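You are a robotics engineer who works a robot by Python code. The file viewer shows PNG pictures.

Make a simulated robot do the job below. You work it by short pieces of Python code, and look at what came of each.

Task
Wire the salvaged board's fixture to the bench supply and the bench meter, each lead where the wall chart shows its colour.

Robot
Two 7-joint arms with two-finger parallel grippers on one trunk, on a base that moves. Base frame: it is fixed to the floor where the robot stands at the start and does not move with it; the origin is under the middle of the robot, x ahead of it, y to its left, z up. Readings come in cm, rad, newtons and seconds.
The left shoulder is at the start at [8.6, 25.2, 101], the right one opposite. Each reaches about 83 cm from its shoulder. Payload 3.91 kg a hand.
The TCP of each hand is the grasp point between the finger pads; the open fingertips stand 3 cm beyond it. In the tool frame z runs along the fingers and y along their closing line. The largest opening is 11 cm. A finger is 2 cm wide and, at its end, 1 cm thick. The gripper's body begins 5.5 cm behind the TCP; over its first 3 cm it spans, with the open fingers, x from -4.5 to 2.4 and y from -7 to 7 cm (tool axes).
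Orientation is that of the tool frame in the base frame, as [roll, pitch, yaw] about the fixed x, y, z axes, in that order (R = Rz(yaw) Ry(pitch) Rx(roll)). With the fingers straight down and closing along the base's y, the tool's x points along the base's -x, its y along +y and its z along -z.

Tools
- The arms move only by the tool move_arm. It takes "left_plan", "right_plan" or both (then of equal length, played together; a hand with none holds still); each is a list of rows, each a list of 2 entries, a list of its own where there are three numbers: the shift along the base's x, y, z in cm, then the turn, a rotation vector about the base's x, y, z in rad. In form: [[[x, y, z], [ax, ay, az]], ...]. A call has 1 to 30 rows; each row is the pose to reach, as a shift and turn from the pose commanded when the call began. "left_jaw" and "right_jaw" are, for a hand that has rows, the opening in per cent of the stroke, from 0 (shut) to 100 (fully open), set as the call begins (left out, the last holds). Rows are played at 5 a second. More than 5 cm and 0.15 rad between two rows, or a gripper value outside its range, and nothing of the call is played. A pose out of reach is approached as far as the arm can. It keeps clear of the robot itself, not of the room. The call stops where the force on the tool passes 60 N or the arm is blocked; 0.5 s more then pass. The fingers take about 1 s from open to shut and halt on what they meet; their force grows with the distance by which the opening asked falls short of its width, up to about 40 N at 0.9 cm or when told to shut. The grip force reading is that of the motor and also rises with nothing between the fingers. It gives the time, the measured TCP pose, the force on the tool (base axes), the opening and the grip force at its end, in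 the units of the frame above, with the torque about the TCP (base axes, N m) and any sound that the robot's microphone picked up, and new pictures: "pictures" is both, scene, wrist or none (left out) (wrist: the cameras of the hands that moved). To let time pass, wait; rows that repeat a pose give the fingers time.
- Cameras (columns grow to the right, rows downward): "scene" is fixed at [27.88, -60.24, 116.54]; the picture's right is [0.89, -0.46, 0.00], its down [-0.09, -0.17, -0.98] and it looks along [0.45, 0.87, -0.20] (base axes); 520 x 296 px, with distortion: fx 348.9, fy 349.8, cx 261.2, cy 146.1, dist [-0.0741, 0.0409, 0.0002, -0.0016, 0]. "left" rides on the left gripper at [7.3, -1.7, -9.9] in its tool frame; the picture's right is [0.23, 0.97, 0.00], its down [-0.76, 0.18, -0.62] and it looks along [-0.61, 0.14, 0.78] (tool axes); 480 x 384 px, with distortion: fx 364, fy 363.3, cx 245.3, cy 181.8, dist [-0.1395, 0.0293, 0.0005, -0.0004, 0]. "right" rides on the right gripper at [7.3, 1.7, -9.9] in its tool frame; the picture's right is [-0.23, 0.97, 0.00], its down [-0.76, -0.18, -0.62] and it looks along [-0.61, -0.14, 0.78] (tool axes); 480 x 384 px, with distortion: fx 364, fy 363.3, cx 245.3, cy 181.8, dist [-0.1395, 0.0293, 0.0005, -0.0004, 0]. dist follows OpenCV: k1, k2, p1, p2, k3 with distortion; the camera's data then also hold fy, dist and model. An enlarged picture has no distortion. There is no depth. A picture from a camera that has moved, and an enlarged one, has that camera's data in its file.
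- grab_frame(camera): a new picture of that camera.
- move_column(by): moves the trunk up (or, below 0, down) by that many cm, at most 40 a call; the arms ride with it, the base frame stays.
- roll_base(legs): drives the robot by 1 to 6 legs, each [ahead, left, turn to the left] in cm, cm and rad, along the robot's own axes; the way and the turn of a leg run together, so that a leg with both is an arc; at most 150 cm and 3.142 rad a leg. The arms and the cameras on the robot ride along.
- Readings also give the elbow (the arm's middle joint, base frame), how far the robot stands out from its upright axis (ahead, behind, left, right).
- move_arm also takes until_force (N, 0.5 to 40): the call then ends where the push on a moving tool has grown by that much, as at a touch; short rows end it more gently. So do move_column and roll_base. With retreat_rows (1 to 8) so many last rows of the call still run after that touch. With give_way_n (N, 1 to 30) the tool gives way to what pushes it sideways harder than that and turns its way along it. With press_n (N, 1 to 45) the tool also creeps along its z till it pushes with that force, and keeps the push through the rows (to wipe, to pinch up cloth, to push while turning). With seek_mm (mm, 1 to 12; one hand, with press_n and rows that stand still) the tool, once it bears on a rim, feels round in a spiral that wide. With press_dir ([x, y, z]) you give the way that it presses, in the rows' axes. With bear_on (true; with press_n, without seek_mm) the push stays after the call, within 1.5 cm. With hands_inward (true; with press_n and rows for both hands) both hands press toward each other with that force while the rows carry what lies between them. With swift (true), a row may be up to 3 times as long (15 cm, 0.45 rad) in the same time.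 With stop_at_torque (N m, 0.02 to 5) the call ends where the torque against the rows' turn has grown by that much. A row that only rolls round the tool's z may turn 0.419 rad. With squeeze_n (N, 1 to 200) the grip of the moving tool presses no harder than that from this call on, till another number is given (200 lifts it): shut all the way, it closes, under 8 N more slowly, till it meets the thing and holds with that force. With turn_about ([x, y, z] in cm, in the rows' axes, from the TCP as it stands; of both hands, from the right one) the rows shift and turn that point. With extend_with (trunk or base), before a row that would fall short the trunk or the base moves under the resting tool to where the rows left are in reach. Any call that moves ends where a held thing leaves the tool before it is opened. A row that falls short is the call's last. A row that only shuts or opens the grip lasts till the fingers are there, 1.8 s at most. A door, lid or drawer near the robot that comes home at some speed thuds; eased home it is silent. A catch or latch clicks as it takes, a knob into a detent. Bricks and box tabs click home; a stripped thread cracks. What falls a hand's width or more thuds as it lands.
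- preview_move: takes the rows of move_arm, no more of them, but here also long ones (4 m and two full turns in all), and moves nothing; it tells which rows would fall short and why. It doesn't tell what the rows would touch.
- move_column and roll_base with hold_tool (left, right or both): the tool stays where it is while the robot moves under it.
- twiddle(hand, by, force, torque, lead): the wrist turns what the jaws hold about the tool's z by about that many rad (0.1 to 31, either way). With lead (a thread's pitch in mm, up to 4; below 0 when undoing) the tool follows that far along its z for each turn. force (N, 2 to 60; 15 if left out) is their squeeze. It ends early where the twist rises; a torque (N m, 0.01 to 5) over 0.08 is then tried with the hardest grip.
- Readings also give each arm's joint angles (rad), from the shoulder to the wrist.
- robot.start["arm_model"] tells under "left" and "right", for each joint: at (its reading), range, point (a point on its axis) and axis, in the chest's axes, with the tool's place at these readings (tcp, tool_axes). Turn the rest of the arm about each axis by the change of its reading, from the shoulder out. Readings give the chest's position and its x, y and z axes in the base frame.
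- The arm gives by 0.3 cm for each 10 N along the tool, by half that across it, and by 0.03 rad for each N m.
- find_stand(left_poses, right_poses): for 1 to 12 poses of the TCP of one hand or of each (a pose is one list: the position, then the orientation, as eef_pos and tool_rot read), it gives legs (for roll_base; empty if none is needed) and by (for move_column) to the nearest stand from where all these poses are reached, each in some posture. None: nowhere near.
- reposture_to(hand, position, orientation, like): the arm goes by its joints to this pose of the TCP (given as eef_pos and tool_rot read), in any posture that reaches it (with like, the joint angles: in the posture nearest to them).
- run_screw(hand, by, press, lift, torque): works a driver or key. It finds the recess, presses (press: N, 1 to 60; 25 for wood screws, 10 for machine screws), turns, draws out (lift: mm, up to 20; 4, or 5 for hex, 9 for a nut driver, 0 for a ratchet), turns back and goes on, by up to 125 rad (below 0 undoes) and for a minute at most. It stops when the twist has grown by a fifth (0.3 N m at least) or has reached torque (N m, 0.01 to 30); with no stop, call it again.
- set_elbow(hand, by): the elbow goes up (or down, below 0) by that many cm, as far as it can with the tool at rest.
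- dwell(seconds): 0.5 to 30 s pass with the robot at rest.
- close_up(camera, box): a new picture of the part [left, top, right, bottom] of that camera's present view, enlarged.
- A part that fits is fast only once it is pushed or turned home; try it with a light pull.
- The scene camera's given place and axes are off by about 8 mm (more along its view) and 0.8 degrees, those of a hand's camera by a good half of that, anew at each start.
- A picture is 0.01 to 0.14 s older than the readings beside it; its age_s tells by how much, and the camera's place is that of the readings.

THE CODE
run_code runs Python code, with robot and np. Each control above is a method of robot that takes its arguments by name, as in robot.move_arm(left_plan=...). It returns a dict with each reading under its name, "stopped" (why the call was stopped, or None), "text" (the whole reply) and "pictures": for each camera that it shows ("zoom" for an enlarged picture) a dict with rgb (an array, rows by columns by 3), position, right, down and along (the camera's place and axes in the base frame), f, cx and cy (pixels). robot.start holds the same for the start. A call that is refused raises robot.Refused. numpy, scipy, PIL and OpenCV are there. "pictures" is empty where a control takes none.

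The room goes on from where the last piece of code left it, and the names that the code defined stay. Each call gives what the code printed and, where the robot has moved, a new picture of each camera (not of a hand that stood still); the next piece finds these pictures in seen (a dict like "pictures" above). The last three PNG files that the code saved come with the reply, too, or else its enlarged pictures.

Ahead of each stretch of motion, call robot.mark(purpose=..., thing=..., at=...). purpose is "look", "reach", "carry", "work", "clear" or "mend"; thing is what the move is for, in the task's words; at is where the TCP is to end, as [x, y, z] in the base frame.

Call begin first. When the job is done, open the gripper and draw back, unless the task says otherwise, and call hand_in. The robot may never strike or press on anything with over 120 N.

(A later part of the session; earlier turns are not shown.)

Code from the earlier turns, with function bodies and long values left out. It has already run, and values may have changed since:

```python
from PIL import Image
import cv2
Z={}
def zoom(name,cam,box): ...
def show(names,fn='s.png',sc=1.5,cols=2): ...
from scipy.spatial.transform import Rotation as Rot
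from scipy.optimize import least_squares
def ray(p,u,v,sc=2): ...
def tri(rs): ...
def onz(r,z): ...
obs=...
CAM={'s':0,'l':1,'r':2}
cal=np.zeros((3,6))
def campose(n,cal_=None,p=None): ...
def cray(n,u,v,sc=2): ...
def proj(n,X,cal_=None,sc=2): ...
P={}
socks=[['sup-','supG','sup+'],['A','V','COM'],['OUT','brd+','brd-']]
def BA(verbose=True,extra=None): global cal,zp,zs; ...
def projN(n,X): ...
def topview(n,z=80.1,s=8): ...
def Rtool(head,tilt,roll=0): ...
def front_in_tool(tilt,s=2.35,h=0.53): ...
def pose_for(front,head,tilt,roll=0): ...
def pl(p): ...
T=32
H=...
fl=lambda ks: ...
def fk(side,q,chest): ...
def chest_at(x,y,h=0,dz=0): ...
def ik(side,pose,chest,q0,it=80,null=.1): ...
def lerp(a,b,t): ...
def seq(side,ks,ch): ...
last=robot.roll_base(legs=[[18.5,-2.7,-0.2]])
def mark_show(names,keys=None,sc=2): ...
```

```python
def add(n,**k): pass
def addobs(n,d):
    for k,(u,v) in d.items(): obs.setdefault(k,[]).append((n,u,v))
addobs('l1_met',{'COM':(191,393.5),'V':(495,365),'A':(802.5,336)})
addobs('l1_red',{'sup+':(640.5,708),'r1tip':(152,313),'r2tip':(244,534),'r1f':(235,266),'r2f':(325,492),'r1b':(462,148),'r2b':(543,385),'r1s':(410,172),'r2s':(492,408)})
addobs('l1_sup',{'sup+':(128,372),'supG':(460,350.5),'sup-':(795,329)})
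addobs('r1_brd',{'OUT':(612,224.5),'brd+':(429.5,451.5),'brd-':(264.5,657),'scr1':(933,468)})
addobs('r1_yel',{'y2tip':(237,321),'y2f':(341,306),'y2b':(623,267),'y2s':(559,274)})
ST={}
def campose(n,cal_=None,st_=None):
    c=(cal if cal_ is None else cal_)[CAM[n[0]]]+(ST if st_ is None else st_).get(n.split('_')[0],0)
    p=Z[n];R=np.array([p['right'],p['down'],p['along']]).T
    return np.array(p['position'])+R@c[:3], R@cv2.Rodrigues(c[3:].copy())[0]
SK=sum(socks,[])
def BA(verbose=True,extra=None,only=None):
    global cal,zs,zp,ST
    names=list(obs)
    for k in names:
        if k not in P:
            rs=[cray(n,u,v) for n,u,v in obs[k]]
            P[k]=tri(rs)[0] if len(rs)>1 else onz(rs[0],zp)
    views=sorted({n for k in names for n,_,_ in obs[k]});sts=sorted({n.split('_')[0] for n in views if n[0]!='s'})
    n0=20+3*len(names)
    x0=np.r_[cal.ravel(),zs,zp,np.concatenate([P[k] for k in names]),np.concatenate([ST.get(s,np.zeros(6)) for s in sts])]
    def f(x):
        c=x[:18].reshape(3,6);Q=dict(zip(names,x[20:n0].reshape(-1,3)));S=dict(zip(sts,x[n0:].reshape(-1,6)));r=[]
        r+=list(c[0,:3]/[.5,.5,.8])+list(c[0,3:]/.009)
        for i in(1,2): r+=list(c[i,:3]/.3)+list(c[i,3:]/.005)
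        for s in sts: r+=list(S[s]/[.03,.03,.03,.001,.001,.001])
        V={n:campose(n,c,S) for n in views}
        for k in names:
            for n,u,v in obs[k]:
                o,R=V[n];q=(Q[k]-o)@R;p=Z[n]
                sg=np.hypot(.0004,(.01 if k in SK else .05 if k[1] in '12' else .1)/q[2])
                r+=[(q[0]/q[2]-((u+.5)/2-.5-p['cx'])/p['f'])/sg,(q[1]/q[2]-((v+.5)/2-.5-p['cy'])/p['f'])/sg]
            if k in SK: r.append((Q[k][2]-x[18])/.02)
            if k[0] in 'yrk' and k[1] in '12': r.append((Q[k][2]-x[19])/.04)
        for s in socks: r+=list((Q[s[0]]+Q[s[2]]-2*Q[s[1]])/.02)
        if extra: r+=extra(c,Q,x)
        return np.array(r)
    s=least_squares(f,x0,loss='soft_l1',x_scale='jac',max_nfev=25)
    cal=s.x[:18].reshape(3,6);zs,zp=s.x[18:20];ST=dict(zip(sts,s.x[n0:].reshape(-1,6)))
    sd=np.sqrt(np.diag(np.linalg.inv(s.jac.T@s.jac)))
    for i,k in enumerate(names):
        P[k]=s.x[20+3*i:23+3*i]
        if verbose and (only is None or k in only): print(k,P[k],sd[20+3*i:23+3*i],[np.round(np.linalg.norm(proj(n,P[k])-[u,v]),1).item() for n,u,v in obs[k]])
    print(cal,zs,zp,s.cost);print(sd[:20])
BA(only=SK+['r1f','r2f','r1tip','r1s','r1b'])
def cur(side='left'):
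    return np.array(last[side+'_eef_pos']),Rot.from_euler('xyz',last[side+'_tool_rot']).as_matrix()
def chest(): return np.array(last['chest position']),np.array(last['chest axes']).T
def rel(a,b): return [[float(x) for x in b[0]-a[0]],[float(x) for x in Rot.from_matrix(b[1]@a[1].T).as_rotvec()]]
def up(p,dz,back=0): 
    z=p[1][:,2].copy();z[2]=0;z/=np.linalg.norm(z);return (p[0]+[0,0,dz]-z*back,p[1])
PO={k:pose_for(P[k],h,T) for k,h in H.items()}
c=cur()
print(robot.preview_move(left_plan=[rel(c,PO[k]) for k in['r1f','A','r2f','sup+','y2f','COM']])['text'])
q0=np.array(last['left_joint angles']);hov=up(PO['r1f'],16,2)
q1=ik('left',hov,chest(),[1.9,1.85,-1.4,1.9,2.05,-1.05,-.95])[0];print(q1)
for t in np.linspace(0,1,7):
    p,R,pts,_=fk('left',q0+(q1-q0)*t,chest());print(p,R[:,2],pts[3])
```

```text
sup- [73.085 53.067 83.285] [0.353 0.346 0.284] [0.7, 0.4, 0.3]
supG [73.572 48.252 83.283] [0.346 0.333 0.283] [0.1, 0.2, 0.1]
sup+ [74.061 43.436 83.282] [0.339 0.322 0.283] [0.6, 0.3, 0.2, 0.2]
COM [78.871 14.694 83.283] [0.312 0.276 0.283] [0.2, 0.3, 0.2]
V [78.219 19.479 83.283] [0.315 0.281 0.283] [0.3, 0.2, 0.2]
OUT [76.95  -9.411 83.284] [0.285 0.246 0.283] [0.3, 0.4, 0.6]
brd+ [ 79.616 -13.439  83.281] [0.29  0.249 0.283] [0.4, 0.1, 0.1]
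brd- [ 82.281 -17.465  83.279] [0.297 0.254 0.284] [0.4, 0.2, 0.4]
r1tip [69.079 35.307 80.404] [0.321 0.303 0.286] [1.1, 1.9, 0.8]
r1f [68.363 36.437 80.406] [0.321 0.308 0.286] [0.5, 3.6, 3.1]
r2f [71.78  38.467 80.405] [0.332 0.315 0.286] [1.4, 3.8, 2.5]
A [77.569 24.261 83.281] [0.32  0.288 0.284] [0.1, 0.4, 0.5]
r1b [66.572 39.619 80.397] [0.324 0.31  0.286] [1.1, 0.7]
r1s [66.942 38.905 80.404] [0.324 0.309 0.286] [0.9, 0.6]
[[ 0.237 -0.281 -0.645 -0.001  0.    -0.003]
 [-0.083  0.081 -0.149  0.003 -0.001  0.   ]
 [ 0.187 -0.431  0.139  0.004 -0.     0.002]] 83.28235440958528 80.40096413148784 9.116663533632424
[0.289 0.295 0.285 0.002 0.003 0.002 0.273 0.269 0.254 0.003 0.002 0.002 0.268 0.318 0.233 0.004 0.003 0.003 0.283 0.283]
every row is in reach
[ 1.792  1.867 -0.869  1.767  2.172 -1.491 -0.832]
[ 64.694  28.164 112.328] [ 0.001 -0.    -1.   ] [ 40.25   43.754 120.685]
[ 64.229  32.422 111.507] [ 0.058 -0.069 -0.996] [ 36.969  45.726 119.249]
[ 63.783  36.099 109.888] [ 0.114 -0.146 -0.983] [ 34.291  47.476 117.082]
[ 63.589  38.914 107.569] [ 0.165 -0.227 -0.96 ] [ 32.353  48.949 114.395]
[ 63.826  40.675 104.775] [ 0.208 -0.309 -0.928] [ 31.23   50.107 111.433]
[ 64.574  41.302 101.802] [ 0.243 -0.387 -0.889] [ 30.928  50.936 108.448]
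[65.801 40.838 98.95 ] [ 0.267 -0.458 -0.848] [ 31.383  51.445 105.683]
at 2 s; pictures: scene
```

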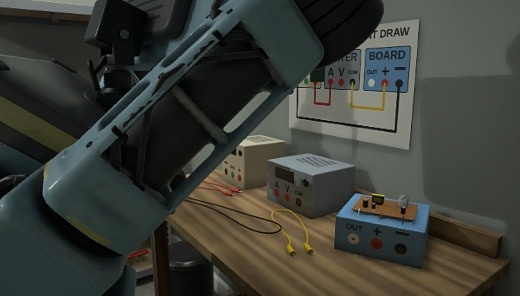

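```python
print(robot.preview_move(left_plan=[rel(c,PO[k]) for k in['A','y1f','brd+','k2f','brd-']])['text'])
print(robot.preview_move(left_plan=[rel(c,PO[k]) for k in['A','brd+','k1f','sup-']])['text'])
CMD=cur()
def rows_for(way,step=3.5,astep=.12,ease=True):
    pts=[CMD]+list(way)
    L=[max(np.linalg.norm(b[0]-a[0])/step,np.linalg.norm(rel(a,b)[1])/astep,1e-6) for a,b in zip(pts,pts[1:])]
    S=np.r_[0,np.cumsum(L)];n=int(np.ceil(S[-1]+(1 if ease else 0)))
    w=np.ones(n)
    if ease and n>1: w[0]=w[-1]=.5
    ss=np.cumsum(w)/w.sum()*S[-1];out=[]
    for s in ss:
        i=min(np.searchsorted(S,s-1e-9)-1,len(L)-1);out.append(lerp(pts[i],pts[i+1],(s-S[i])/L[i]))
    return out
def status():
    r=last;print('t',r['time_s'],'stopped',r['stopped'],'pos',r['left_eef_pos'],'err',np.array(rel(CMD,cur())).ravel().round(3),'F',r['left_force'],'w',r['left_grip_width'],'gf',r['left_gripper_force']);print('  q',r['left_joint angles'],'elbow',r['left_elbow'])
    for l in r['text'].split('\n'):
        if not l.startswith(('time_s','left_eef','left_tool_rot','left_force:','left_moment','left_grip','left_joint','left_elbow','right_','trunk','robot x','stands','chest')): print('  >',l)
def go(way,jaw=None,step=3.5,astep=.12,ease=True,hold=0,**kw):
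    global CMD,last
    ps=rows_for(way,step,astep,ease)+[way[-1]]*hold
    assert len(ps)<=30,len(ps)
    if jaw is not None: kw['left_jaw']=jaw
    last=robot.move_arm(left_plan=[rel(CMD,p) for p in ps],**kw)
    CMD=ps[-1];status()
    if last['stopped'] or 'press_n' in kw or 'give_way_n' in kw: CMD=cur()
def mk(p,t,pose): robot.mark(purpose=p,thing=t,at=[float(x) for x in pose[0].round(1)])
hov=up(PO['r1f'],9,2)
mk('reach','red lead',hov)
go([up(PO['r1f'],17,2),hov],jaw=27)
```

```text
left hand would fall short: row 3, 4, 5 (row 3: joint 2 at its end (1 is at the shoulder); short by 8.9 cm and 1.222 rad; another posture of the arm reaches the last pose; with extend_with the robot looks for a place from which the rows are in reach)
left hand would fall short: row 2, 3 (row 2: joint 2 at its end (1 is at the shoulder); short by 16.5 cm and 0.192 rad; another posture of the arm reaches the last pose; with extend_with the robot looks for a place from which the rows are in reach)
t 4.6 stopped None pos [65.72, 41.0, 91.77] err [-0.081  0.162 -0.18   0.004 -0.    -0.001] F [-0.1, -0.8, 0.5] w 2.92 gf 0.0
  q [0.286, 1.164, 0.951, 1.845, 1.742, -1.831, -0.723] elbow [35.28, 49.74, 90.2]
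  > left joints allow a turn about the tool's z of: [2.269, -3.665]
at 5 s; pictures: scene, left
```

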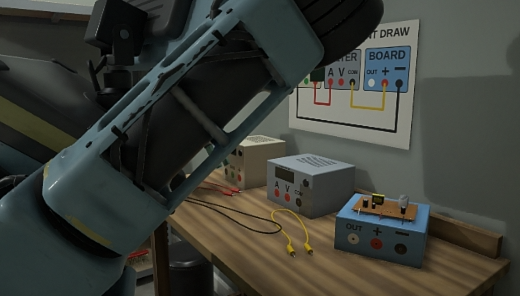

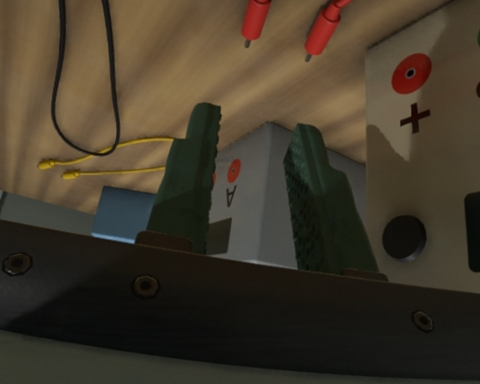

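```python
zoom('l2_red','left',[220,0,350,104]);zoom('l2_sup','left',[350,25,470,121]);zoom('l2_f','left',[185,90,335,210])
mark_show(['l2_red','l2_sup','l2_f'])
Z['l2_0']=seen['left']
print('knob',tri([cray('l1_sup',263,653),cray('s_sup',377,219),cray('l2_0',403,237,1)]))
def tool2w(X,pose=None):
    p,R=pose or cur();return p+np.array(X)@R.T
w=last['left_grip_width']/2
for X in[(1,-w,3),(-1,-w,3),(1,w,3),(-1,w,3),(1,w+1,3),(1,-w-1,3)]: print(X,proj('l2_f',tool2w(X)))
p,R=cur()
for u,v in[(0,222),(240,260),(479,293)]:
    o,d=cray('l2_0',u,v,1);o=R.T@(o-p);d=R.T@d;print(o+d*(-5.5-o[2])/d[2])
```

```text
l2_red r1tip 222.1 336.9
l2_red r2tip 637.3 433.7
l2_red r1f 247.5 229.2
l2_red r2f 688.8 333.1
l2_red r2s 828.2 81.3
l2_sup sup+ 487.4 364.1
l2_sup supc1 146.6 223.3
l2_f COM 46.2 636.4
l2_f V 169.4 575.3
l2_f A 320.2 500.4
l2_f metc2 563.6 175.1
knob (array([73.897, 42.448, 92.192]), [0.07, 0.11, 0.12])
(1, -1.46, 3) [207.733  65.051]
(-1, -1.46, 3) [153.823 337.494]
(1, 1.46, 3) [666.993 162.812]
(-1, 1.46, 3) [578.658 420.564]
(1, 2.46, 3) [818.392 195.04 ]
(1, -2.46, 3) [44.28  30.257]
[ 1.931 -5.135 -5.5  ]
[ 2.013 -0.664 -5.5  ]
[ 1.948  4.832 -5.5  ]
at 5 s; pictures: l2_red.png, l2_sup.png, l2_f.png
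```

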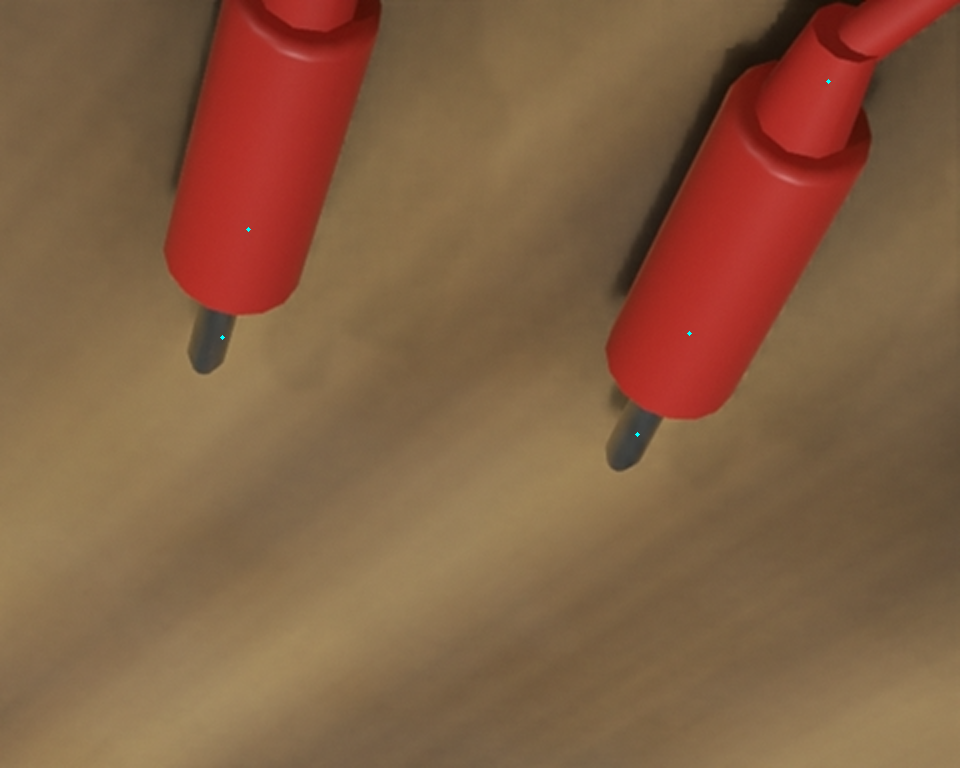

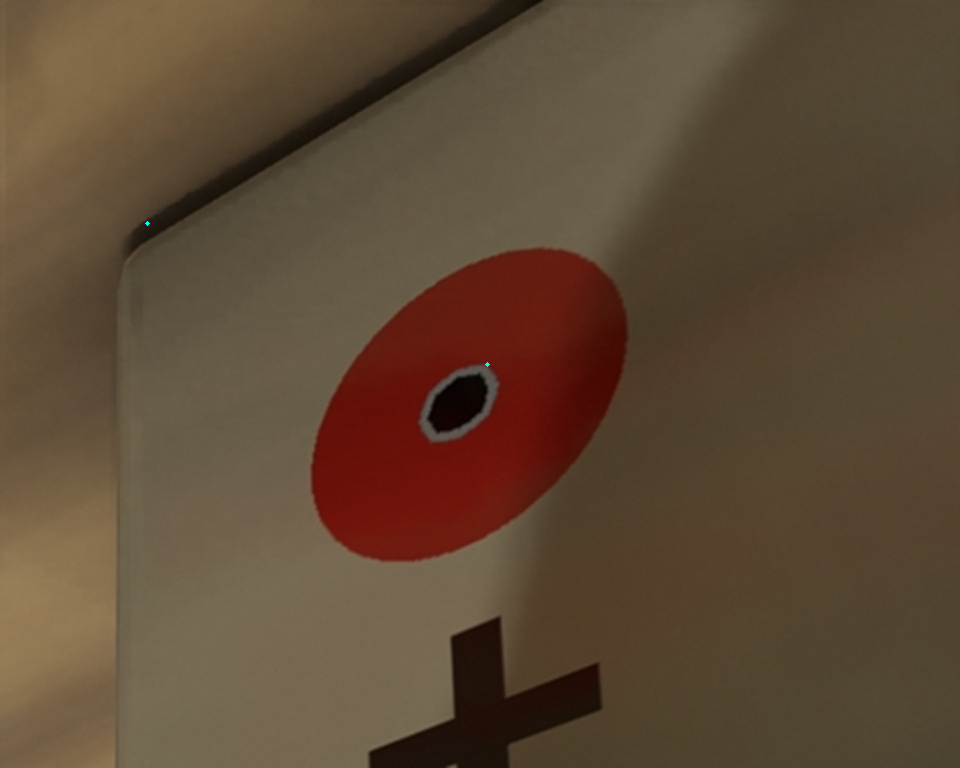

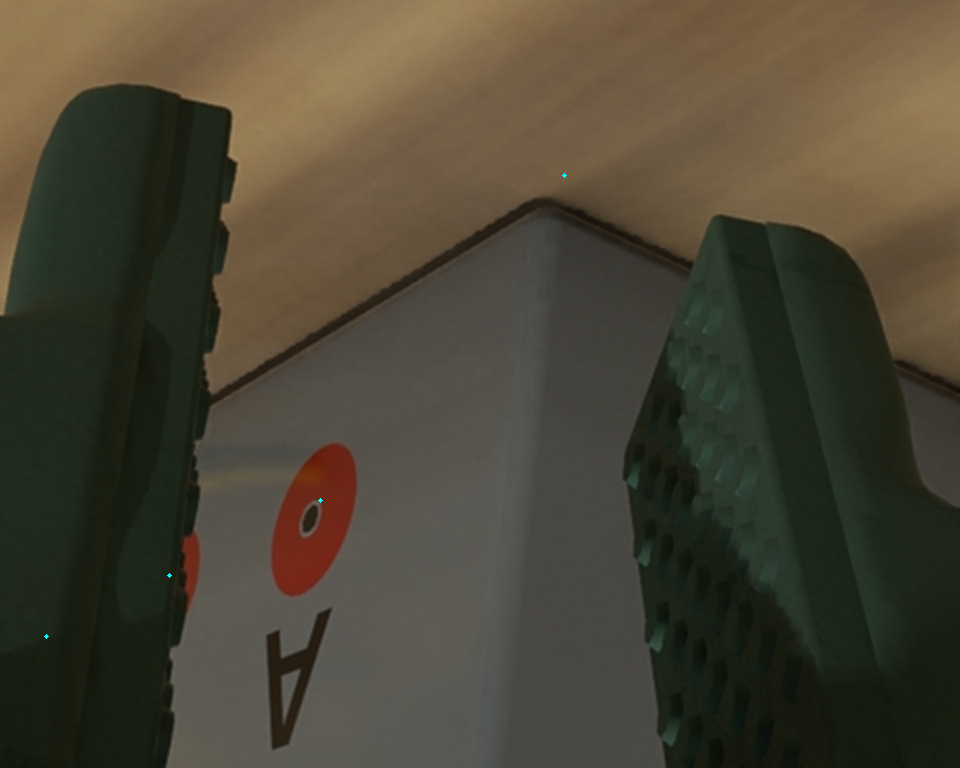

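```python
addobs('l2_red',{'r1tip':(204,369),'r2tip':(619,466),'r2b':(848,31)})
addobs('l2_sup',{'sup+':(458.5,404)});addobs('l2_f',{'A':(311,518)})
POSE={'l2':cur()}
def fing(c,Q,x):
    o,R=campose('l2_f',c,{});p=Z['l2_f'];r=[]
    for X,(u,v) in[((.92,-1.53,3),(232,107)),((.92,1.53,3),(716,214)),((-.92,1.53,3),(627,450))]:
        q=(tool2w(X,POSE['l2'])-o)@R
        r+=[(q[0]/q[2]-((u+.5)/2-.5-p['cx'])/p['f'])*q[2]/.08,(q[1]/q[2]-((v+.5)/2-.5-p['cy'])/p['f'])*q[2]/.25]
    return r
BA(only=['sup+','A','r1tip']);print(np.array(fing(cal,0,0)))
BA(only=SK+['r1f','r2f','r1tip','r1s','r1b','r2b','metc','supc1'],extra=fing);print(np.array(fing(cal,0,0)),ST)
for n,a,b,k in[('r1_yel',(441,241),(451,338),'y2f'),('l_blk',(462,225),(468,322),'k1f'),('l1_red',(303,183),(340,254),'r1f')]:
    r1,r2=cray(n,*a),cray(n,*b);print('diam',np.linalg.norm(r1[1]-r2[1])*np.linalg.norm((P[k]+P[k[:2]+'s'])/2-r1[0]))
```

```text
sup+ [73.792 43.266 83.458] [0.116 0.164 0.206] [0.6, 0.2, 0.3, 0.1, 0.3]
r1tip [68.831 35.153 80.584] [0.108 0.155 0.208] [1.3, 1.7, 1.2, 1.0]
A [77.312 24.154 83.46 ] [0.107 0.146 0.208] [0.2, 0.3, 0.3, 0.3]
[[ 0.179 -0.361 -0.596 -0.    -0.001 -0.003]
 [-0.231 -0.053 -0.308  0.003 -0.    -0.001]
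 [ 0.135 -0.468  0.037  0.004 -0.     0.001]] 83.45897771741424 80.57995501930388 10.52659653454533
[0.258 0.28  0.249 0.002 0.003 0.002 0.151 0.205 0.161 0.002 0.002 0.002 0.221 0.269 0.197 0.004 0.003 0.002 0.207 0.206]
[-0.955 -0.129 -1.807 -0.302 -1.415 -0.423]
sup- [72.758 52.75  83.366] [0.101 0.093 0.126] [0.6, 0.3, 0.3]
supG [73.251 47.956 83.364] [0.092 0.084 0.124] [0.1, 0.3, 0.0]
sup+ [73.745 43.16  83.363] [0.085 0.078 0.124] [0.6, 0.1, 0.3, 0.1, 0.3]
supc1 [74.239 40.152 79.977] [0.149 0.131 0.176] [1.6, 2.2]
COM [78.568 14.544 83.364] [0.077 0.089 0.125] [0.2, 0.4, 0.2]
V [77.913 19.307 83.364] [0.071 0.083 0.124] [0.2, 0.2, 0.2]
metc [79.504  9.609 79.908] [0.176 0.144 0.196] [2.2, 2.9]
OUT [76.681 -9.475 83.366] [0.109 0.108 0.125] [0.3, 0.4, 0.5]
brd+ [ 79.338 -13.488  83.363] [0.114 0.116 0.125] [0.4, 0.1, 0.1]
brd- [ 81.995 -17.499  83.361] [0.123 0.125 0.125] [0.3, 0.2, 0.4]
r1tip [68.785 35.054 80.494] [0.078 0.076 0.13 ] [1.3, 1.6, 1.3, 1.3]
r1f [68.076 36.183 80.496] [0.084 0.088 0.132] [0.4, 3.6, 2.9]
r2f [71.478 38.208 80.494] [0.088 0.092 0.132] [1.4, 3.9, 2.5]
A [77.259 24.066 83.365] [0.07  0.081 0.125] [0.2, 0.4, 0.4, 0.2]
r1b [66.29  39.351 80.485] [0.089 0.079 0.133] [1.1, 0.7]
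r2b [69.651 41.371 80.483] [0.09  0.08  0.132] [0.7, 2.3, 6.2]
r1s [66.66  38.639 80.492] [0.088 0.079 0.133] [0.9, 0.6]
[[ 0.16  -0.253 -0.589 -0.001 -0.001 -0.003]
 [-0.33  -0.134 -0.219  0.004 -0.    -0.001]
 [ 0.092 -0.537  0.128  0.005 -0.001  0.001]] 83.36405326764014 80.4898496941931 10.882937777005218
[0.257 0.218 0.243 0.002 0.002 0.002 0.055 0.123 0.108 0.002 0.002 0.002 0.206 0.25  0.152 0.004 0.003 0.002 0.124 0.128]
[ 0.182  0.146 -0.438 -0.011 -0.087 -0.093] {'l': array([-0.009,  0.01 ,  0.004, -0.001, -0.001,  0.   ]), 'l1': array([ 0.011, -0.004, -0.014,  0.   ,  0.001, -0.   ]), 'l2': array([-0.   , -0.007,  0.005,  0.   , -0.   ,  0.   ]), 'r': array([ 0.001, -0.011, -0.001,  0.001,  0.   , -0.   ]), 'r1': array([ 0.   ,  0.008,  0.002, -0.   , -0.   ,  0.   ])}
diam 1.190832272198528
diam 1.1684849636516272
diam 1.1735300825383415
at 5 s; pictures: none, as the robot has not moved
```

```python
knob=tri([cray('l1_sup',263,653),cray('s_sup',377,219),cray('l2_0',403,237,1)])[0];knob2=tri([cray('r_met',326,526),cray('s_met',565,245)])[0];print(knob,knob2)
def uv(h): h=np.radians(h);return np.array([np.cos(h),np.sin(h),0]),np.array([-np.sin(h),np.cos(h),0])
def boxd(X,c,h,hw,dep,top):
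    a,b=uv(h);d=X-c
    e=np.stack([np.abs(d@a-dep/2)-dep/2,np.abs(d@b)-hw,X[:,2]-top],1)
    return (np.linalg.norm(np.maximum(e,0),axis=1)+np.minimum(e.max(1),0)).min()
def grid(x,y,z,n=15): return np.stack(np.meshgrid(*[np.linspace(*a,n) for a in(x,y,z)]),-1).reshape(-1,3)
BODY=grid((-4.5,2.4),(-7,7),(-13,-5.5));CAMB=grid((5,10),(-4.5,1.5),(-13.5,-8.5),5)
def clear(pose,w=3):
    X=tool2w(np.vstack([BODY,CAMB]),pose);F=tool2w(grid((-1,1),(-w/2-1,w/2+1),(-5,3),3),pose);X2=np.vstack([X,F])
    return dict(sup=boxd(X2,P['supG'],5.85,8,18,94.9),met=boxd(X2,P['V'],7.8,10,18,92.4),brd=boxd(X2,P['brd+'],33.5,9,14,87.8),knob=min(np.linalg.norm(X-k,axis=1).min() for k in(knob,knob2)),body=X[:,2].min()-(zp-.6),tips=F[:,2].min()-(zp-.6))
def pc(pose,w=3): return {k:round(float(v),2) for k,v in clear(pose,w).items()}
def grasp_pose(front,head,tilt,roll=0,mis=0,s=2.2,h=.5):
    a,_=uv(head);cc=np.array(front)-a*(s-.25)
    R=Rtool(head+mis,tilt,roll);ct=front_in_tool(tilt,.25,h)
    return cc-R@ct,R
for t,ro,mi in[(32,0,0),(32,0,6),(32,4,5),(32,-4,5),(36,0,8)]: print('r1',t,ro,mi,pc(grasp_pose(P['r1f'],-60.2,t,ro,mi)))
for t,ro,mi in[(32,0,25),(40,0,25),(45,0,25),(45,6,20),(45,0,30),(50,6,20),(45,6,25)]: print('r2',t,ro,mi,pc(grasp_pose(P['r2f'],-60.2,t,ro,mi)))
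for k in['A','sup+','COM','brd+']: print(k,pc(grasp_pose(P[k],H[k],32),1.2),pc(grasp_pose(P[k],H[k],36),1.2))
```

```text
[73.668 42.323 92.089] [78.765 11.731 89.584]
r1 32 0 0 {'sup': 0.78, 'met': 10.86, 'brd': 39.33, 'knob': 1.11, 'body': 5.09, 'tips': 0.11}
r1 32 0 6 {'sup': 1.12, 'met': 11.11, 'brd': 39.07, 'knob': 1.61, 'body': 5.09, 'tips': 0.11}
r1 32 4 5 {'sup': 1.66, 'met': 11.06, 'brd': 39.11, 'knob': 1.93, 'body': 4.76, 'tips': -0.07}
r1 32 -4 5 {'sup': 0.48, 'met': 11.06, 'brd': 39.12, 'knob': 1.49, 'body': 4.97, 'tips': -0.07}
r1 36 0 8 {'sup': 1.62, 'met': 11.27, 'brd': 39.07, 'knob': 2.41, 'body': 4.12, 'tips': 0.11}
r2 32 0 25 {'sup': -0.98, 'met': 10.04, 'brd': 38.04, 'knob': 2.14, 'body': 5.09, 'tips': 0.1}
r2 40 0 25 {'sup': 0.08, 'met': 10.2, 'brd': 38.8, 'knob': 3.38, 'body': 3.13, 'tips': 0.1}
r2 45 0 25 {'sup': 0.74, 'met': 10.31, 'brd': 38.9, 'knob': 4.18, 'body': 1.87, 'tips': 0.1}
r2 45 6 20 {'sup': 0.89, 'met': 10.49, 'brd': 39.01, 'knob': 3.65, 'body': 1.39, 'tips': -0.15}
r2 45 0 30 {'sup': 1.14, 'met': 10.13, 'brd': 38.77, 'knob': 4.47, 'body': 1.87, 'tips': 0.1}
r2 50 6 20 {'sup': 1.12, 'met': 10.61, 'brd': 39.12, 'knob': 4.52, 'body': 0.13, 'tips': -0.15}
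r2 45 6 25 {'sup': 1.1, 'met': 10.29, 'brd': 38.86, 'knob': 3.96, 'body': 1.39, 'tips': -0.15}
A {'sup': 9.28, 'met': 0.51, 'brd': 18.77, 'knob': 6.67, 'body': 7.96, 'tips': 2.97} {'sup': 9.38, 'met': 0.58, 'brd': 19.06, 'knob': 6.89, 'body': 6.99, 'tips': 2.97}
sup+ {'sup': 0.5, 'met': 7.95, 'brd': 37.21, 'knob': 2.09, 'body': 7.96, 'tips': 2.97} {'sup': 0.58, 'met': 8.28, 'brd': 37.41, 'knob': 2.74, 'body': 6.99, 'tips': 2.97}
COM {'sup': 18.86, 'met': 0.5, 'brd': 10.72, 'knob': 3.88, 'body': 7.96, 'tips': 2.97} {'sup': 18.91, 'met': 0.58, 'brd': 10.98, 'knob': 4.25, 'body': 6.99, 'tips': 2.97}
brd+ {'sup': 48.77, 'met': 19.0, 'brd': 0.5, 'knob': 21.38, 'body': 7.96, 'tips': 2.97} {'sup': 49.17, 'met': 19.55, 'brd': 0.58, 'knob': 21.89, 'body': 6.99, 'tips': 2.97}
at 5 s; pictures: none, as the robot has not moved
```

```python
CMD=cur()
G=grasp_pose(P['r1f'],-60.2,33,0,6)
mk('reach','red lead',G)
go([up(G,4,.6),up(G,.45)],step=2,jaw=27)
print(pc(cur()))
zoom('l3_f','left',[165,40,365,200]);mark_show(['l3_f'])
```

```text
t 6.3 stopped None pos [66.64, 38.58, 83.68] err [ 0.144 -0.143  0.174 -0.005  0.002 -0.005] F [-0.5, -0.4, -0.2] w 2.92 gf 0.1
  q [0.239, 1.016, 0.824, 1.943, 1.587, -1.649, -0.684] elbow [33.07, 48.04, 85.56]
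  > left joints allow a turn about the tool's z of: [2.269, -3.665]
{'sup': 1.05, 'met': 10.91, 'brd': 38.9, 'knob': 1.31, 'body': 5.43, 'tips': 0.72}
l3_f r1tip 362.9 495.3
l3_f r2tip 714.0 580.5
l3_f r1f 396.0 440.7
l3_f r2f 773.1 534.4
l3_f metc2 454.4 736.5
l3_f r1b 540.6 241.3
l3_f r1s 499.3 293.4
l3_f r2s 938.4 413.3
at 6 s; pictures: scene, left, l3_f.png
```

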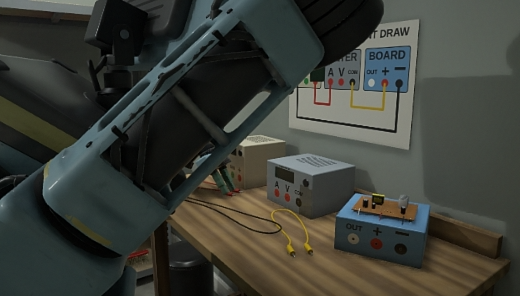

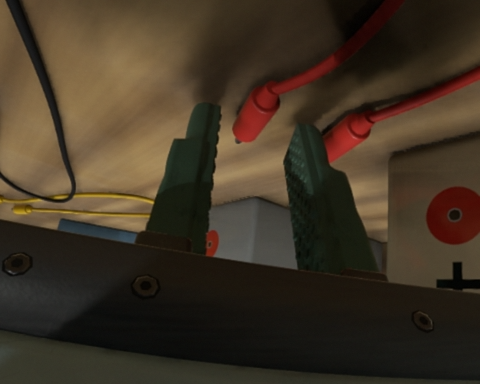

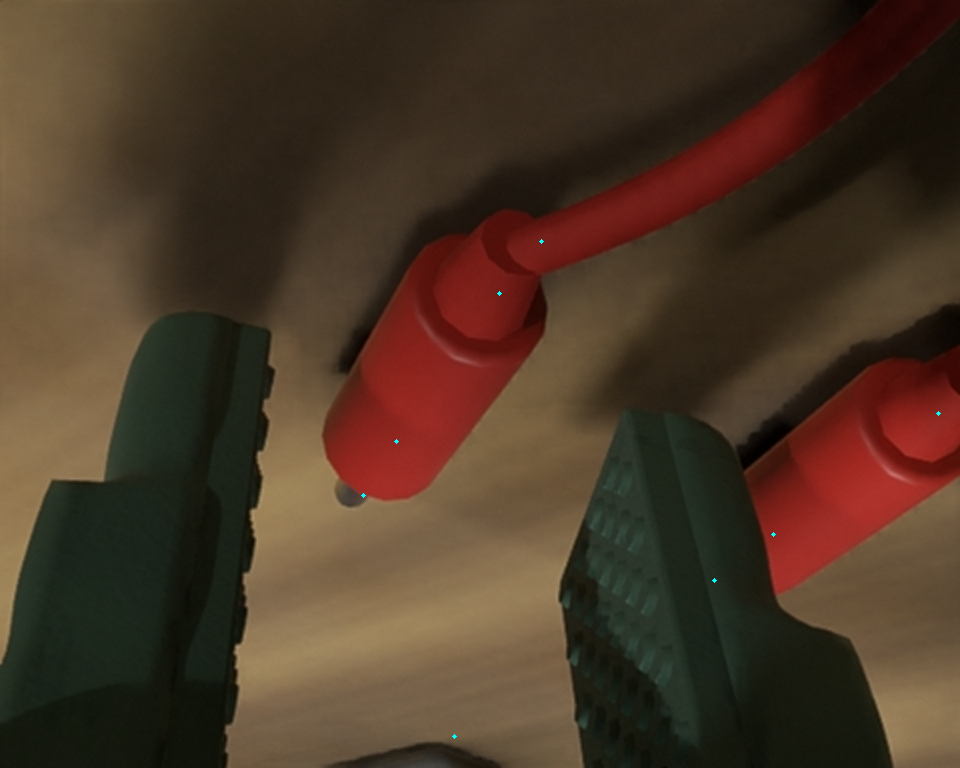

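```python
def sock_center(n,k):
    # centre of the dark hole near the prediction, in 2x pixels
    im=Z[n]['rgb'].astype(float);u,v=proj(n,P[k],sc=1);o,R=campose(n)
    h={'s':5.85}.get(k[0],33.5 if k in socks[2] else 7.8);a,b=uv(h)
    th=np.linspace(0,2*np.pi,48,endpoint=False)
    def ring(r): 
        U,V=projN(n,P[k]+r*(np.outer(np.cos(th),b)+np.outer(np.sin(th),[0,0,1])));return U,V
    g=cv2.GaussianBlur(im[...,2].astype('f4'),(0,0),.8);px=Z[n]['f']/((P[k]-o)@R[:,2])
    rings=[ring(r) for r in(.25,.15,.08,.36)];best=(-1e9,0,0)
    def sc(du,dv):
        m=[cv2.remap(g,(U+du)[None].astype('f4'),(V+dv)[None].astype('f4'),cv2.INTER_LINEAR)[0] for U,V in rings]
        return np.mean(np.minimum(m[0]-np.maximum(m[1],m[2]),m[0]-m[3] if k!='OUT' else 999))
    S=np.linspace(-.5,.5,51)*px
    best=max((sc(x,y),x,y) for x in S for y in S);S=np.linspace(-.03,.03,13)*px
    best=max((sc(best[1]+x,best[2]+y),best[1]+x,best[2]+y) for x in S for y in S)
    return ((u+best[1]+.5)*2-.5,(v+best[2]+.5)*2-.5),best[0]
def look_socks(st,ks,save=True):
    Z[st+'_0']=robot.grab_frame(camera='left')['pictures']['left'];POSE[st]=cur();tiles=[];out={}
    for k in ks:
        u,v=proj(st+'_0',P[k],sc=1);u=np.clip(u,50,430);v=np.clip(v,40,344)
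        n=st+'_'+k;zoom(n,'left',[int(u-50),int(v-40),int(u+50),int(v+40)])
        c,s=sock_center(n,k);out[k]=(n,*c);print(k,np.round(c,1),'score',round(float(s),1),'pred',proj(n,P[k]).round(1))
        im=np.ascontiguousarray((255*(Z[n]['rgb']/255)**.7).astype('u1'));cv2.circle(im,(int(round((c[0]-.5)/2)),int(round((c[1]-.5)/2))),1,(0,255,255),-1);tiles.append(im)
    if save: Image.fromarray(np.hstack(tiles)).save(st+'_socks.png')
    return out
o3=look_socks('l3',['sup+','A'])
CMD=cur()
go([up(G,-.35)],step=.25,ease=False,until_force=2.5)
print(pc(cur()))
```

```text
sup+ [696.6 405.5] score 34.0 pred [733.9 386.9]
A [471.1 391.5] score 56.9 pred [492.1 384. ]
t 7.7 stopped stopped in row 4 (left hand): the force on the tool changed by as much as was asked; the commanded pose now lies on the row's line, as far along as the tool got pos [66.58, 38.72, 83.05] err [ 0.084 -0.003  0.344 -0.004 -0.     0.005] F [-0.7, -0.4, -0.4] w 2.91 gf 0.1
  q [0.229, 0.997, 0.829, 1.948, 1.573, -1.646, -0.693] elbow [32.66, 47.98, 85.1]
  > left joints allow a turn about the tool's z of: [2.269, -3.665]
  > stopped in row 4 (left hand): the force on the tool changed by as much as was asked; the commanded pose now lies on the row's line, as far along as the tool got
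{'sup': 1.14, 'met': 11.08, 'brd': 39.03, 'knob': 1.74, 'body': 4.8, 'tips': 0.1}
at 8 s; pictures: scene, left, l3_socks.png
```

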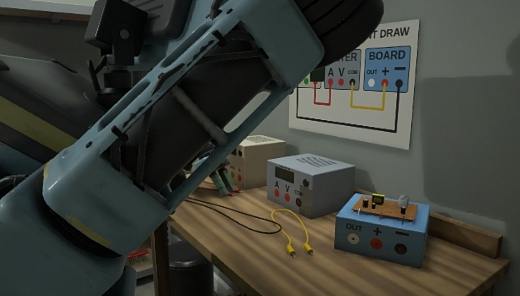

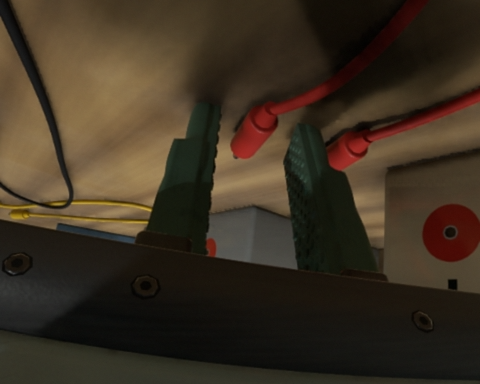

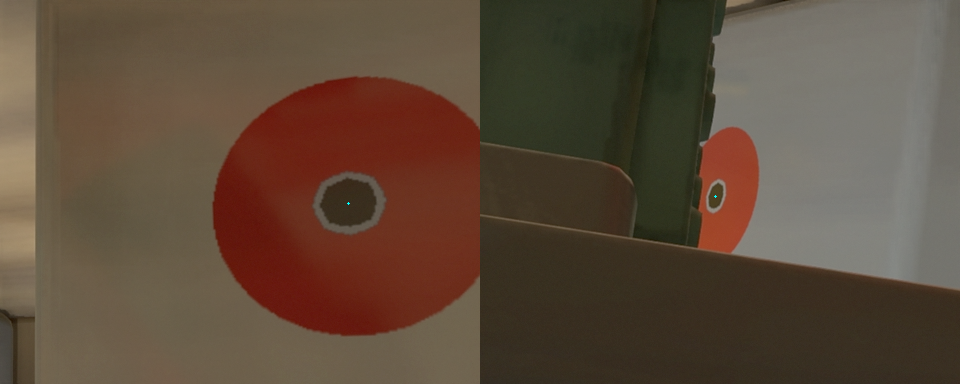

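```python
for k,v in o3.items(): obs[k].append(v)
addobs('l3_f',{'r1b':(510,241),'r1tip':(349,495),'r1s':(481,297)})
def grip(j):
    global last
    last=robot.move_arm(left_plan=[[[0,0,0],[0,0,0]]],left_jaw=j);status()
grip(0)
def plugview(st):
    n=st+'_p';zoom(n,'left',[185,80,325,192]);POSE[st]=cur()
    im=(255*(Z[n]['rgb']/255)**.65).astype('u1');Image.fromarray(cv2.resize(im,None,fx=2,fy=2,interpolation=cv2.INTER_CUBIC)).save(n+'.png')
plugview('l4')
```

```text
t 8.2 stopped None pos [66.58, 38.71, 83.06] err [ 0.    -0.01   0.01   0.    -0.001 -0.   ] F [1.3, 0.0, 0.7] w 1.06 gf 39.9
  q [0.229, 0.997, 0.829, 1.948, 1.573, -1.646, -0.693] elbow [32.66, 47.98, 85.1]
  > left_mean force: [-0.08, -0.15, 0.29]
  > left joints allow a turn about the tool's z of: [2.269, -3.665]
at 8 s; pictures: scene, left, l4_p.png
```

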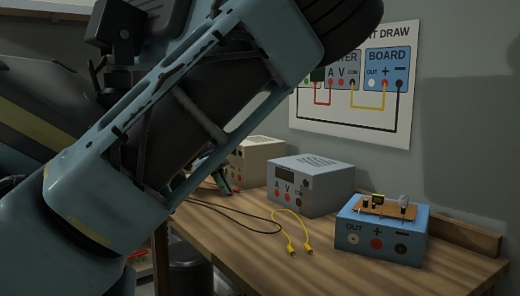

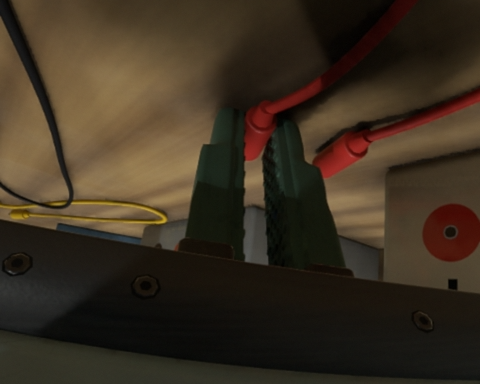

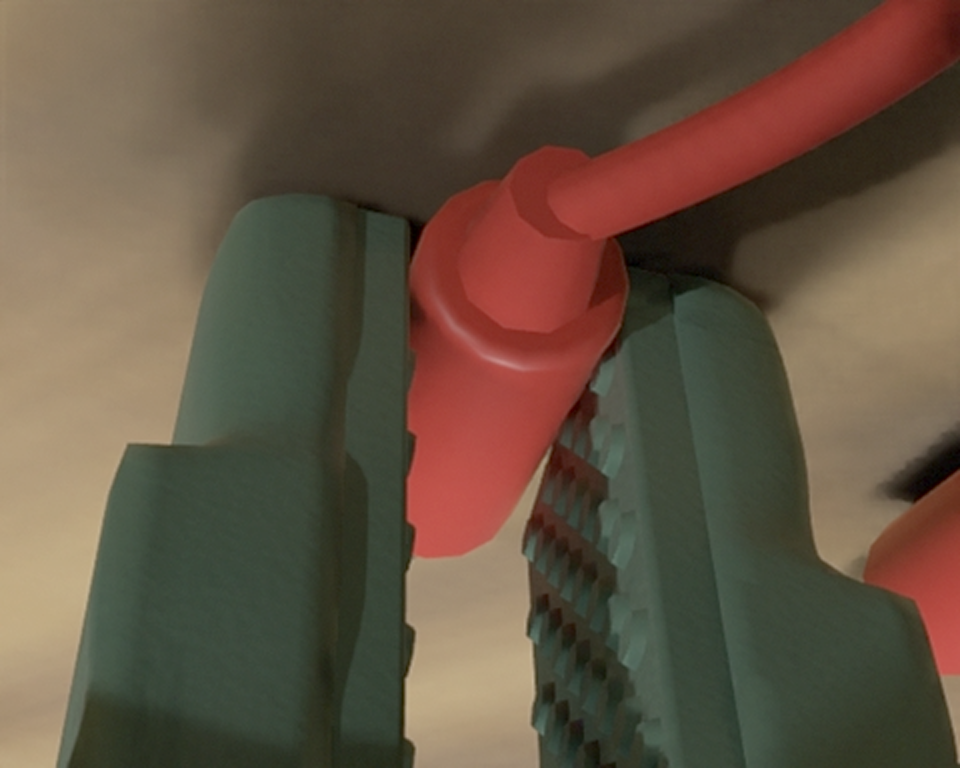

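```python
def camtool(n):
    p,R=POSE[n.split('_')[0]];o,Rc=campose(n,None,{});return R.T@(o-p),R.T@Rc
def projT(n,X):
    o,R=camtool(n);q=(np.atleast_2d(X)-o)@R;p=Z[n];return (q[:,:2]/q[:,2:]*p['f']+[p['cx'],p['cy']]+.5)*2-.5
def axisT(t,yw): 
    t,yw=np.radians([t,yw]);return np.array([-np.cos(t)*np.cos(yw),np.sin(yw),np.sin(t)*np.cos(yw)])
CIR={'end':(-3.62,.25),'base':(-2.82,.385),'rear':(-2.72,.595),'front':(0,.595),'tip':(1.25,.18)}
def circ(x,k,n=180):
    a=axisT(*x[3:5]);b=np.cross(a,[0,1,0]);b/=np.linalg.norm(b);c=np.cross(a,b);th=np.linspace(0,2*np.pi,n);s,r=CIR[k]
    return x[:3]+a*s+r*(np.outer(np.cos(th),b)+np.outer(np.sin(th),c))
def sdist(poly,pt): return cv2.pointPolygonTest(cv2.convexHull(poly.astype('f4')),(float(pt[0]),float(pt[1])),True)
def drawplug(n,x):
    im=cv2.resize((255*(Z[n]['rgb']/255)**.6).astype('u1'),None,fx=2,fy=2,interpolation=cv2.INTER_CUBIC)
    for k in CIR:
        for u,v in projT(n,circ(x,k,40)): cv2.circle(im,(int(round(u)),int(round(v))),1,(0,255,255),-1)
    Image.fromarray(im).save(n+'.png')
def fitplug(n,pts,x0,sig=(.15,.1,.15,2,4)):
    def f(x):
        r=list((x-x0)/sig)
        for k,L in pts.items():
            poly=projT(n,np.vstack([circ(x,'rear'),circ(x,'front')]) if k=='body' else circ(x,k))
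            r+=[sdist(poly,p)/2.5 for p in L]
        return r
    s=least_squares(lambda y:f(x0+(y-1)*np.array(sig)),np.ones(5),diff_step=.02);x=x0+(s.x-1)*np.array(sig)
    print('plug',x,'tip',x[:3]+1.4*axisT(*x[3:]),'res',s.fun.round(1));drawplug(n,x);return x
p,R=cur();a,_=uv(-60.2);cc=R.T@(P['r1f']-a*1.95-p);x0=np.r_[cc*[1,0,1]+1.95*axisT(33,0),33,0];print(cc,x0)
pts={'end':[(552,146),(512,180),(515,208),(550,236),(585,153)],'base':[(459,266),(470,303),(525,331),(580,315)],'body':[(455,195),(425,227),(627,275),(618,243),(420,556),(460,554),(495,536),(560,430),(610,345)]}
X1=fitplug('l4_p',pts,x0)
```

```text
[ 0.579 -0.061  2.685] [-1.057  0.     3.747 33.     0.   ]
plug [-1.054 -0.064  3.403 32.893  1.132] tip [-2.229 -0.037  4.163] res [ 0.  -0.6 -2.3 -0.1  0.3 -1.3 -0.4 -1.  -0.8 -1.9  0.7 -1.1 -0.4 -0.8  0.4  0.1  0.2 -0.1 -0.5  0.2  0.4  0.3 -0.6]
at 8 s; pictures: l4_p.png
```

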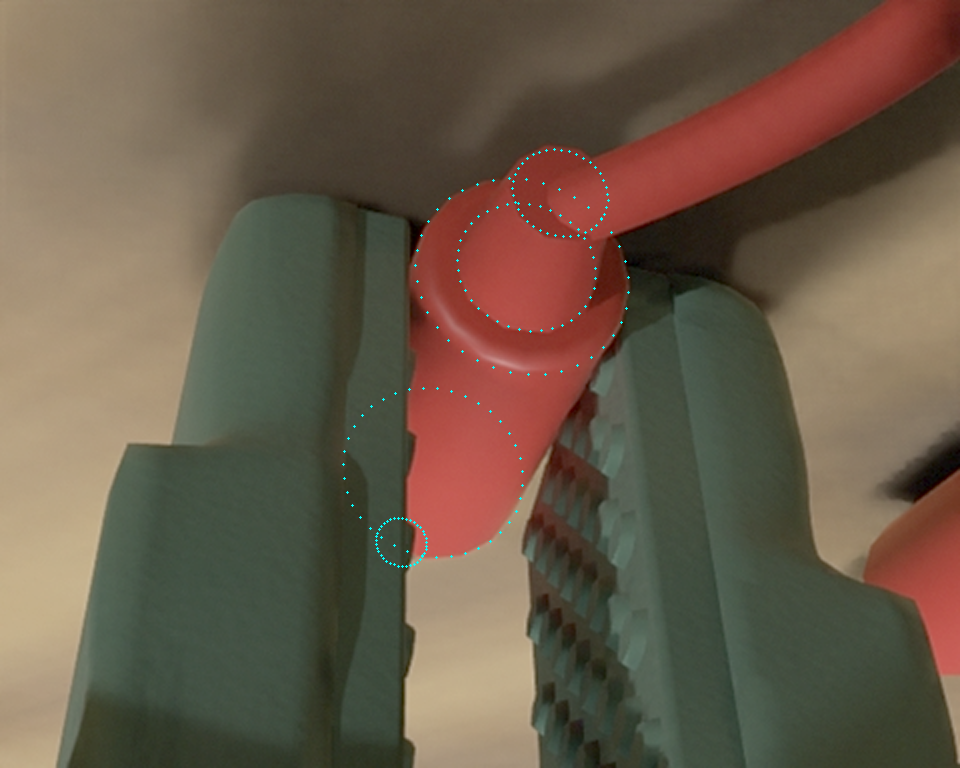

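```python
def sim(q,way,n=12,null=0,quiet=False):
    ch=chest();c=fk('left',q,ch)[:2];q=np.array(q)
    for w in way:
        lo=999
        for t in np.linspace(0,1,n+1)[1:]:
            q,e,m,pts=ik('left',lerp(c,w,t),ch,q,it=4 if null==0 else 12,null=null);lo=min(lo,pts[3][2])
        c=w
        if not quiet: print(q.round(2),round(e,3),round(m,2),'elbow',pts[3].round(1),'low',round(lo,1))
    return q
sim(robot.start['left_joint angles'],[up(PO['r1f'],17,2),hov,G])
print();sim(last['left_joint angles'],[up(G,5),PO['A'],PO['r2f'],PO['sup+'],up(PO['y2f'],10),PO['y2f'],PO['COM'],PO['y1f'],PO['brd+'],PO['k2f'],PO['brd-'],PO['k1f'],PO['sup-']])
print();qq=ik('left',cur(),chest(),[1.2,1.6,-.5,1.9,2.05,-1.05,-.95],null=0)[0];print(qq,fk('left',qq,chest())[2][3])
sim(qq,[up(G,5),PO['A'],PO['r2f'],PO['sup+'],up(PO['y2f'],10),PO['y2f'],PO['COM'],PO['y1f'],PO['brd+'],PO['k2f'],PO['brd-'],PO['k1f'],PO['sup-']])
```

```text
[ 0.72  1.25  0.76  1.75  1.78 -2.01 -0.59] 0.04 0.0 elbow [40.5 49.3 92.8] low 92.8
[ 0.56  1.07  0.83  1.84  1.64 -1.99 -0.7 ] 0.0 0.02 elbow [38.3 47.8 86.9] low 86.9
[ 0.46  0.87  0.78  1.94  1.44 -1.85 -0.71] 0.0 0.16 elbow [35.4 44.8 81.1] low 81.1

[ 0.27  1.08  0.88  1.94  1.65 -1.71 -0.62] 0.0 0.29 elbow [34.3 48.8 87.6] low 85.4
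[ 0.09  2.03  0.36  2.23  1.17 -1.01  1.43] 0.0 0.29 elbow [ 46.9  45.1 113.3] low 87.6
[ 0.3   1.16  0.67  1.71  1.66 -1.58 -0.88] 0.0 0.42 elbow [35.9 49.3 89.3] low 88.7
[ 0.23  1.11  0.78  2.06  1.08 -1.55  0.41] 0.0 0.46 elbow [34.2 49.1 88.2] low 87.3
[-0.32  2.44  0.96  1.83  2.46 -0.93 -0.94] 0.0 0.13 elbow [ 57.1  33.1 115.7] low 88.8
[-0.48  2.46  0.88  1.86  2.35 -0.73 -0.98] 0.0 0.11 elbow [ 59.5  32.2 111.7] low 111.7
[ 0.07  2.57 -0.1   2.24  2.86  0.25  0.36] 0.559 0.0 elbow [ 51.2  33.1 123.3] low 113.1
[-0.32  2.49  0.69  2.02  2.46 -0.58 -1.04] 0.0 0.08 elbow [ 57.8  32.1 115.5] low 115.5
[0.12 2.57 0.34 2.28 2.86 0.8  0.17] 1.485 0.0 elbow [ 50.2  32.2 124.6] low 117.7
[-1.15  1.69  2.57  2.51  2.86  2.01 -1.3 ] 2.405 0.0 elbow [ 47.2  47.6 101.6] low 99.3
[-1.15  2.57  2.17  1.75  2.86  2.01 -1.9 ] 1.758 0.0 elbow [62.7 28.4 96.9] low 96.8
[-1.15  2.06  2.57  2.51  0.92  2.01 -3.  ] 2.207 0.0 elbow [55.5 41.1 99.7] low 97.1
[-1.12  1.22  1.71  1.81 -1.65  0.99 -2.9 ] 0.0 0.03 elbow [ 29.2  51.7 102.8] low 99.7

[ 1.142  2.011 -0.951  1.939  2.401 -0.739 -1.105] [ 32.733  49.794 112.226]
[ 1.17  2.08 -0.86  1.94  2.44 -0.85 -1.07] 0.0 0.42 elbow [ 31.3  49.1 114.1] low 112.4
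[ 0.13  2.57 -0.28  2.26  2.86  0.19  0.22] 0.45 0.0 elbow [ 49.9  33.8 123.9] low 115.0
[ 0.93  1.92 -0.73  1.71  2.45 -0.89 -1.25] 0.0 0.41 elbow [ 36.5  49.9 110.6] low 110.6
[ 0.44  2.5  -0.7   2.06  2.7  -0.05 -0.21] 0.0 0.06 elbow [ 41.8  38.  125.8] low 111.6
[-0.19  2.52  0.77  1.83  2.65 -0.85 -1.09] 0.0 0.04 elbow [ 56.   31.3 119.1] low 119.1
[-0.37  2.55  0.71  1.86  2.57 -0.65 -1.15] 0.0 0.02 elbow [ 59.1  30.1 114.9] low 114.9
[ 0.07  2.57 -0.1   2.25  2.86  0.26  0.34] 0.545 0.0 elbow [ 51.1  33.1 123.3] low 116.3
[-0.32  2.49  0.69  2.02  2.46 -0.58 -1.04] 0.0 0.08 elbow [ 57.8  32.1 115.5] low 115.5
[0.12 2.57 0.34 2.28 2.86 0.8  0.17] 1.485 0.0 elbow [ 50.2  32.2 124.6] low 117.7
[-1.15  1.68  2.57  2.51  2.86  2.01 -1.3 ] 2.405 0.0 elbow [ 47.1  47.6 101.6] low 99.3
[-1.15  2.57  2.17  1.75  2.86  2.01 -1.9 ] 1.758 0.0 elbow [62.7 28.4 96.9] low 96.8
[-1.15  2.06  2.57  2.51  0.92  2.01 -3.  ] 2.207 0.0 elbow [55.5 41.1 99.7] low 97.1
[-1.12  1.22  1.71  1.81 -1.65  0.99 -2.9 ] 0.0 0.03 elbow [ 29.2  51.7 102.8] low 99.7
at 8 s; pictures: none, as the robot has not moved
```

```python
def ins_pose(k,x,gap,dl=0,dz=0):
    # gap: pin tip to the face (-1.4 is home)
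    a,b=uv(H[k]);R=Rtool(H[k]-x[4],x[3]);return P[k]-a*(gap+1.4)+b*dl+[0,0,dz]-R@x[:3],R
def smooth(way,n=2):
    pts=[CMD]+list(way)
    for _ in range(n):
        new=[pts[0]]
        for i,(a,b) in enumerate(zip(pts,pts[1:])):
            if i>0:new.append(lerp(a,b,.25))
            if i<len(pts)-2:new.append(lerp(a,b,.75))
        pts=new+[pts[-1]]
    return pts[1:]
X1[4]=0.5
pre=ins_pose('A',X1,1.0)
w1=(CMD[0]+[-.6,0,4.5],CMD[1]);w2=lerp(w1,up(ins_pose('A',X1,5),1.5),.85)
way=smooth([w1,w2,pre])
for p in rows_for(way): print(p[0],pc(p,1.2))
print(robot.preview_move(left_plan=[rel(CMD,p) for p in rows_for(way)])['text'])
mk('carry','red lead',pre);go(way)
plugview('l5');o5=look_socks('l5',['V'])
zoom('s_A1','scene',[225,165,312,214]);show(['s_A1'],sc=2)
```

```text
[66.356 38.72  84.728] {'sup': 1.36, 'met': 11.26, 'brd': 39.23, 'knob': 1.24, 'body': 6.48, 'tips': 1.78}
[66.253 37.439 86.821] {'sup': 1.86, 'met': 10.52, 'brd': 38.07, 'knob': 2.49, 'body': 8.58, 'tips': 3.87}
[66.431 35.722 87.246] {'sup': 2.29, 'met': 9.4, 'brd': 36.39, 'knob': 3.35, 'body': 9.01, 'tips': 4.29}
[66.647 34.005 87.395] {'sup': 2.81, 'met': 8.37, 'brd': 34.74, 'knob': 4.34, 'body': 9.17, 'tips': 4.44}
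[66.883 32.288 87.387] {'sup': 3.67, 'met': 7.49, 'brd': 32.82, 'knob': 5.48, 'body': 9.17, 'tips': 4.43}
[67.124 30.571 87.344] {'sup': 4.81, 'met': 6.81, 'brd': 30.64, 'knob': 6.78, 'body': 9.13, 'tips': 4.39}
[67.502 28.872 87.249] {'sup': 6.03, 'met': 6.26, 'brd': 28.46, 'knob': 8.07, 'body': 9.04, 'tips': 4.3}
[67.984 27.188 87.114] {'sup': 7.34, 'met': 5.94, 'brd': 26.29, 'knob': 9.4, 'body': 8.92, 'tips': 4.16}
[68.771 25.546 86.864] {'sup': 8.59, 'met': 5.5, 'brd': 24.05, 'knob': 10.69, 'body': 8.67, 'tips': 3.91}
[70.685 24.086 86.186] {'sup': 9.4, 'met': 3.95, 'brd': 21.33, 'knob': 9.43, 'body': 8.0, 'tips': 3.23}
[72.162 23.457 85.65 ] {'sup': 9.71, 'met': 2.65, 'brd': 19.76, 'knob': 7.61, 'body': 7.47, 'tips': 2.7}
every row is in reach
t 11.0 stopped None pos [72.0, 23.58, 85.72] err [-0.162  0.123  0.07  -0.     0.005 -0.003] F [0.2, 0.2, -0.3] w 1.06 gf 39.2
  q [0.115, 1.944, 0.377, 2.328, 1.11, -1.103, 1.457] elbow [45.49, 46.61, 111.43]
  > left joints allow a turn about the tool's z of: [4.887, -1.571]
V [515.5 411.8] score 37.3 pred [491.9 398.5]
at 11 s; pictures: scene, left, l5_p.png, l5_socks.png, s_A1.png
```

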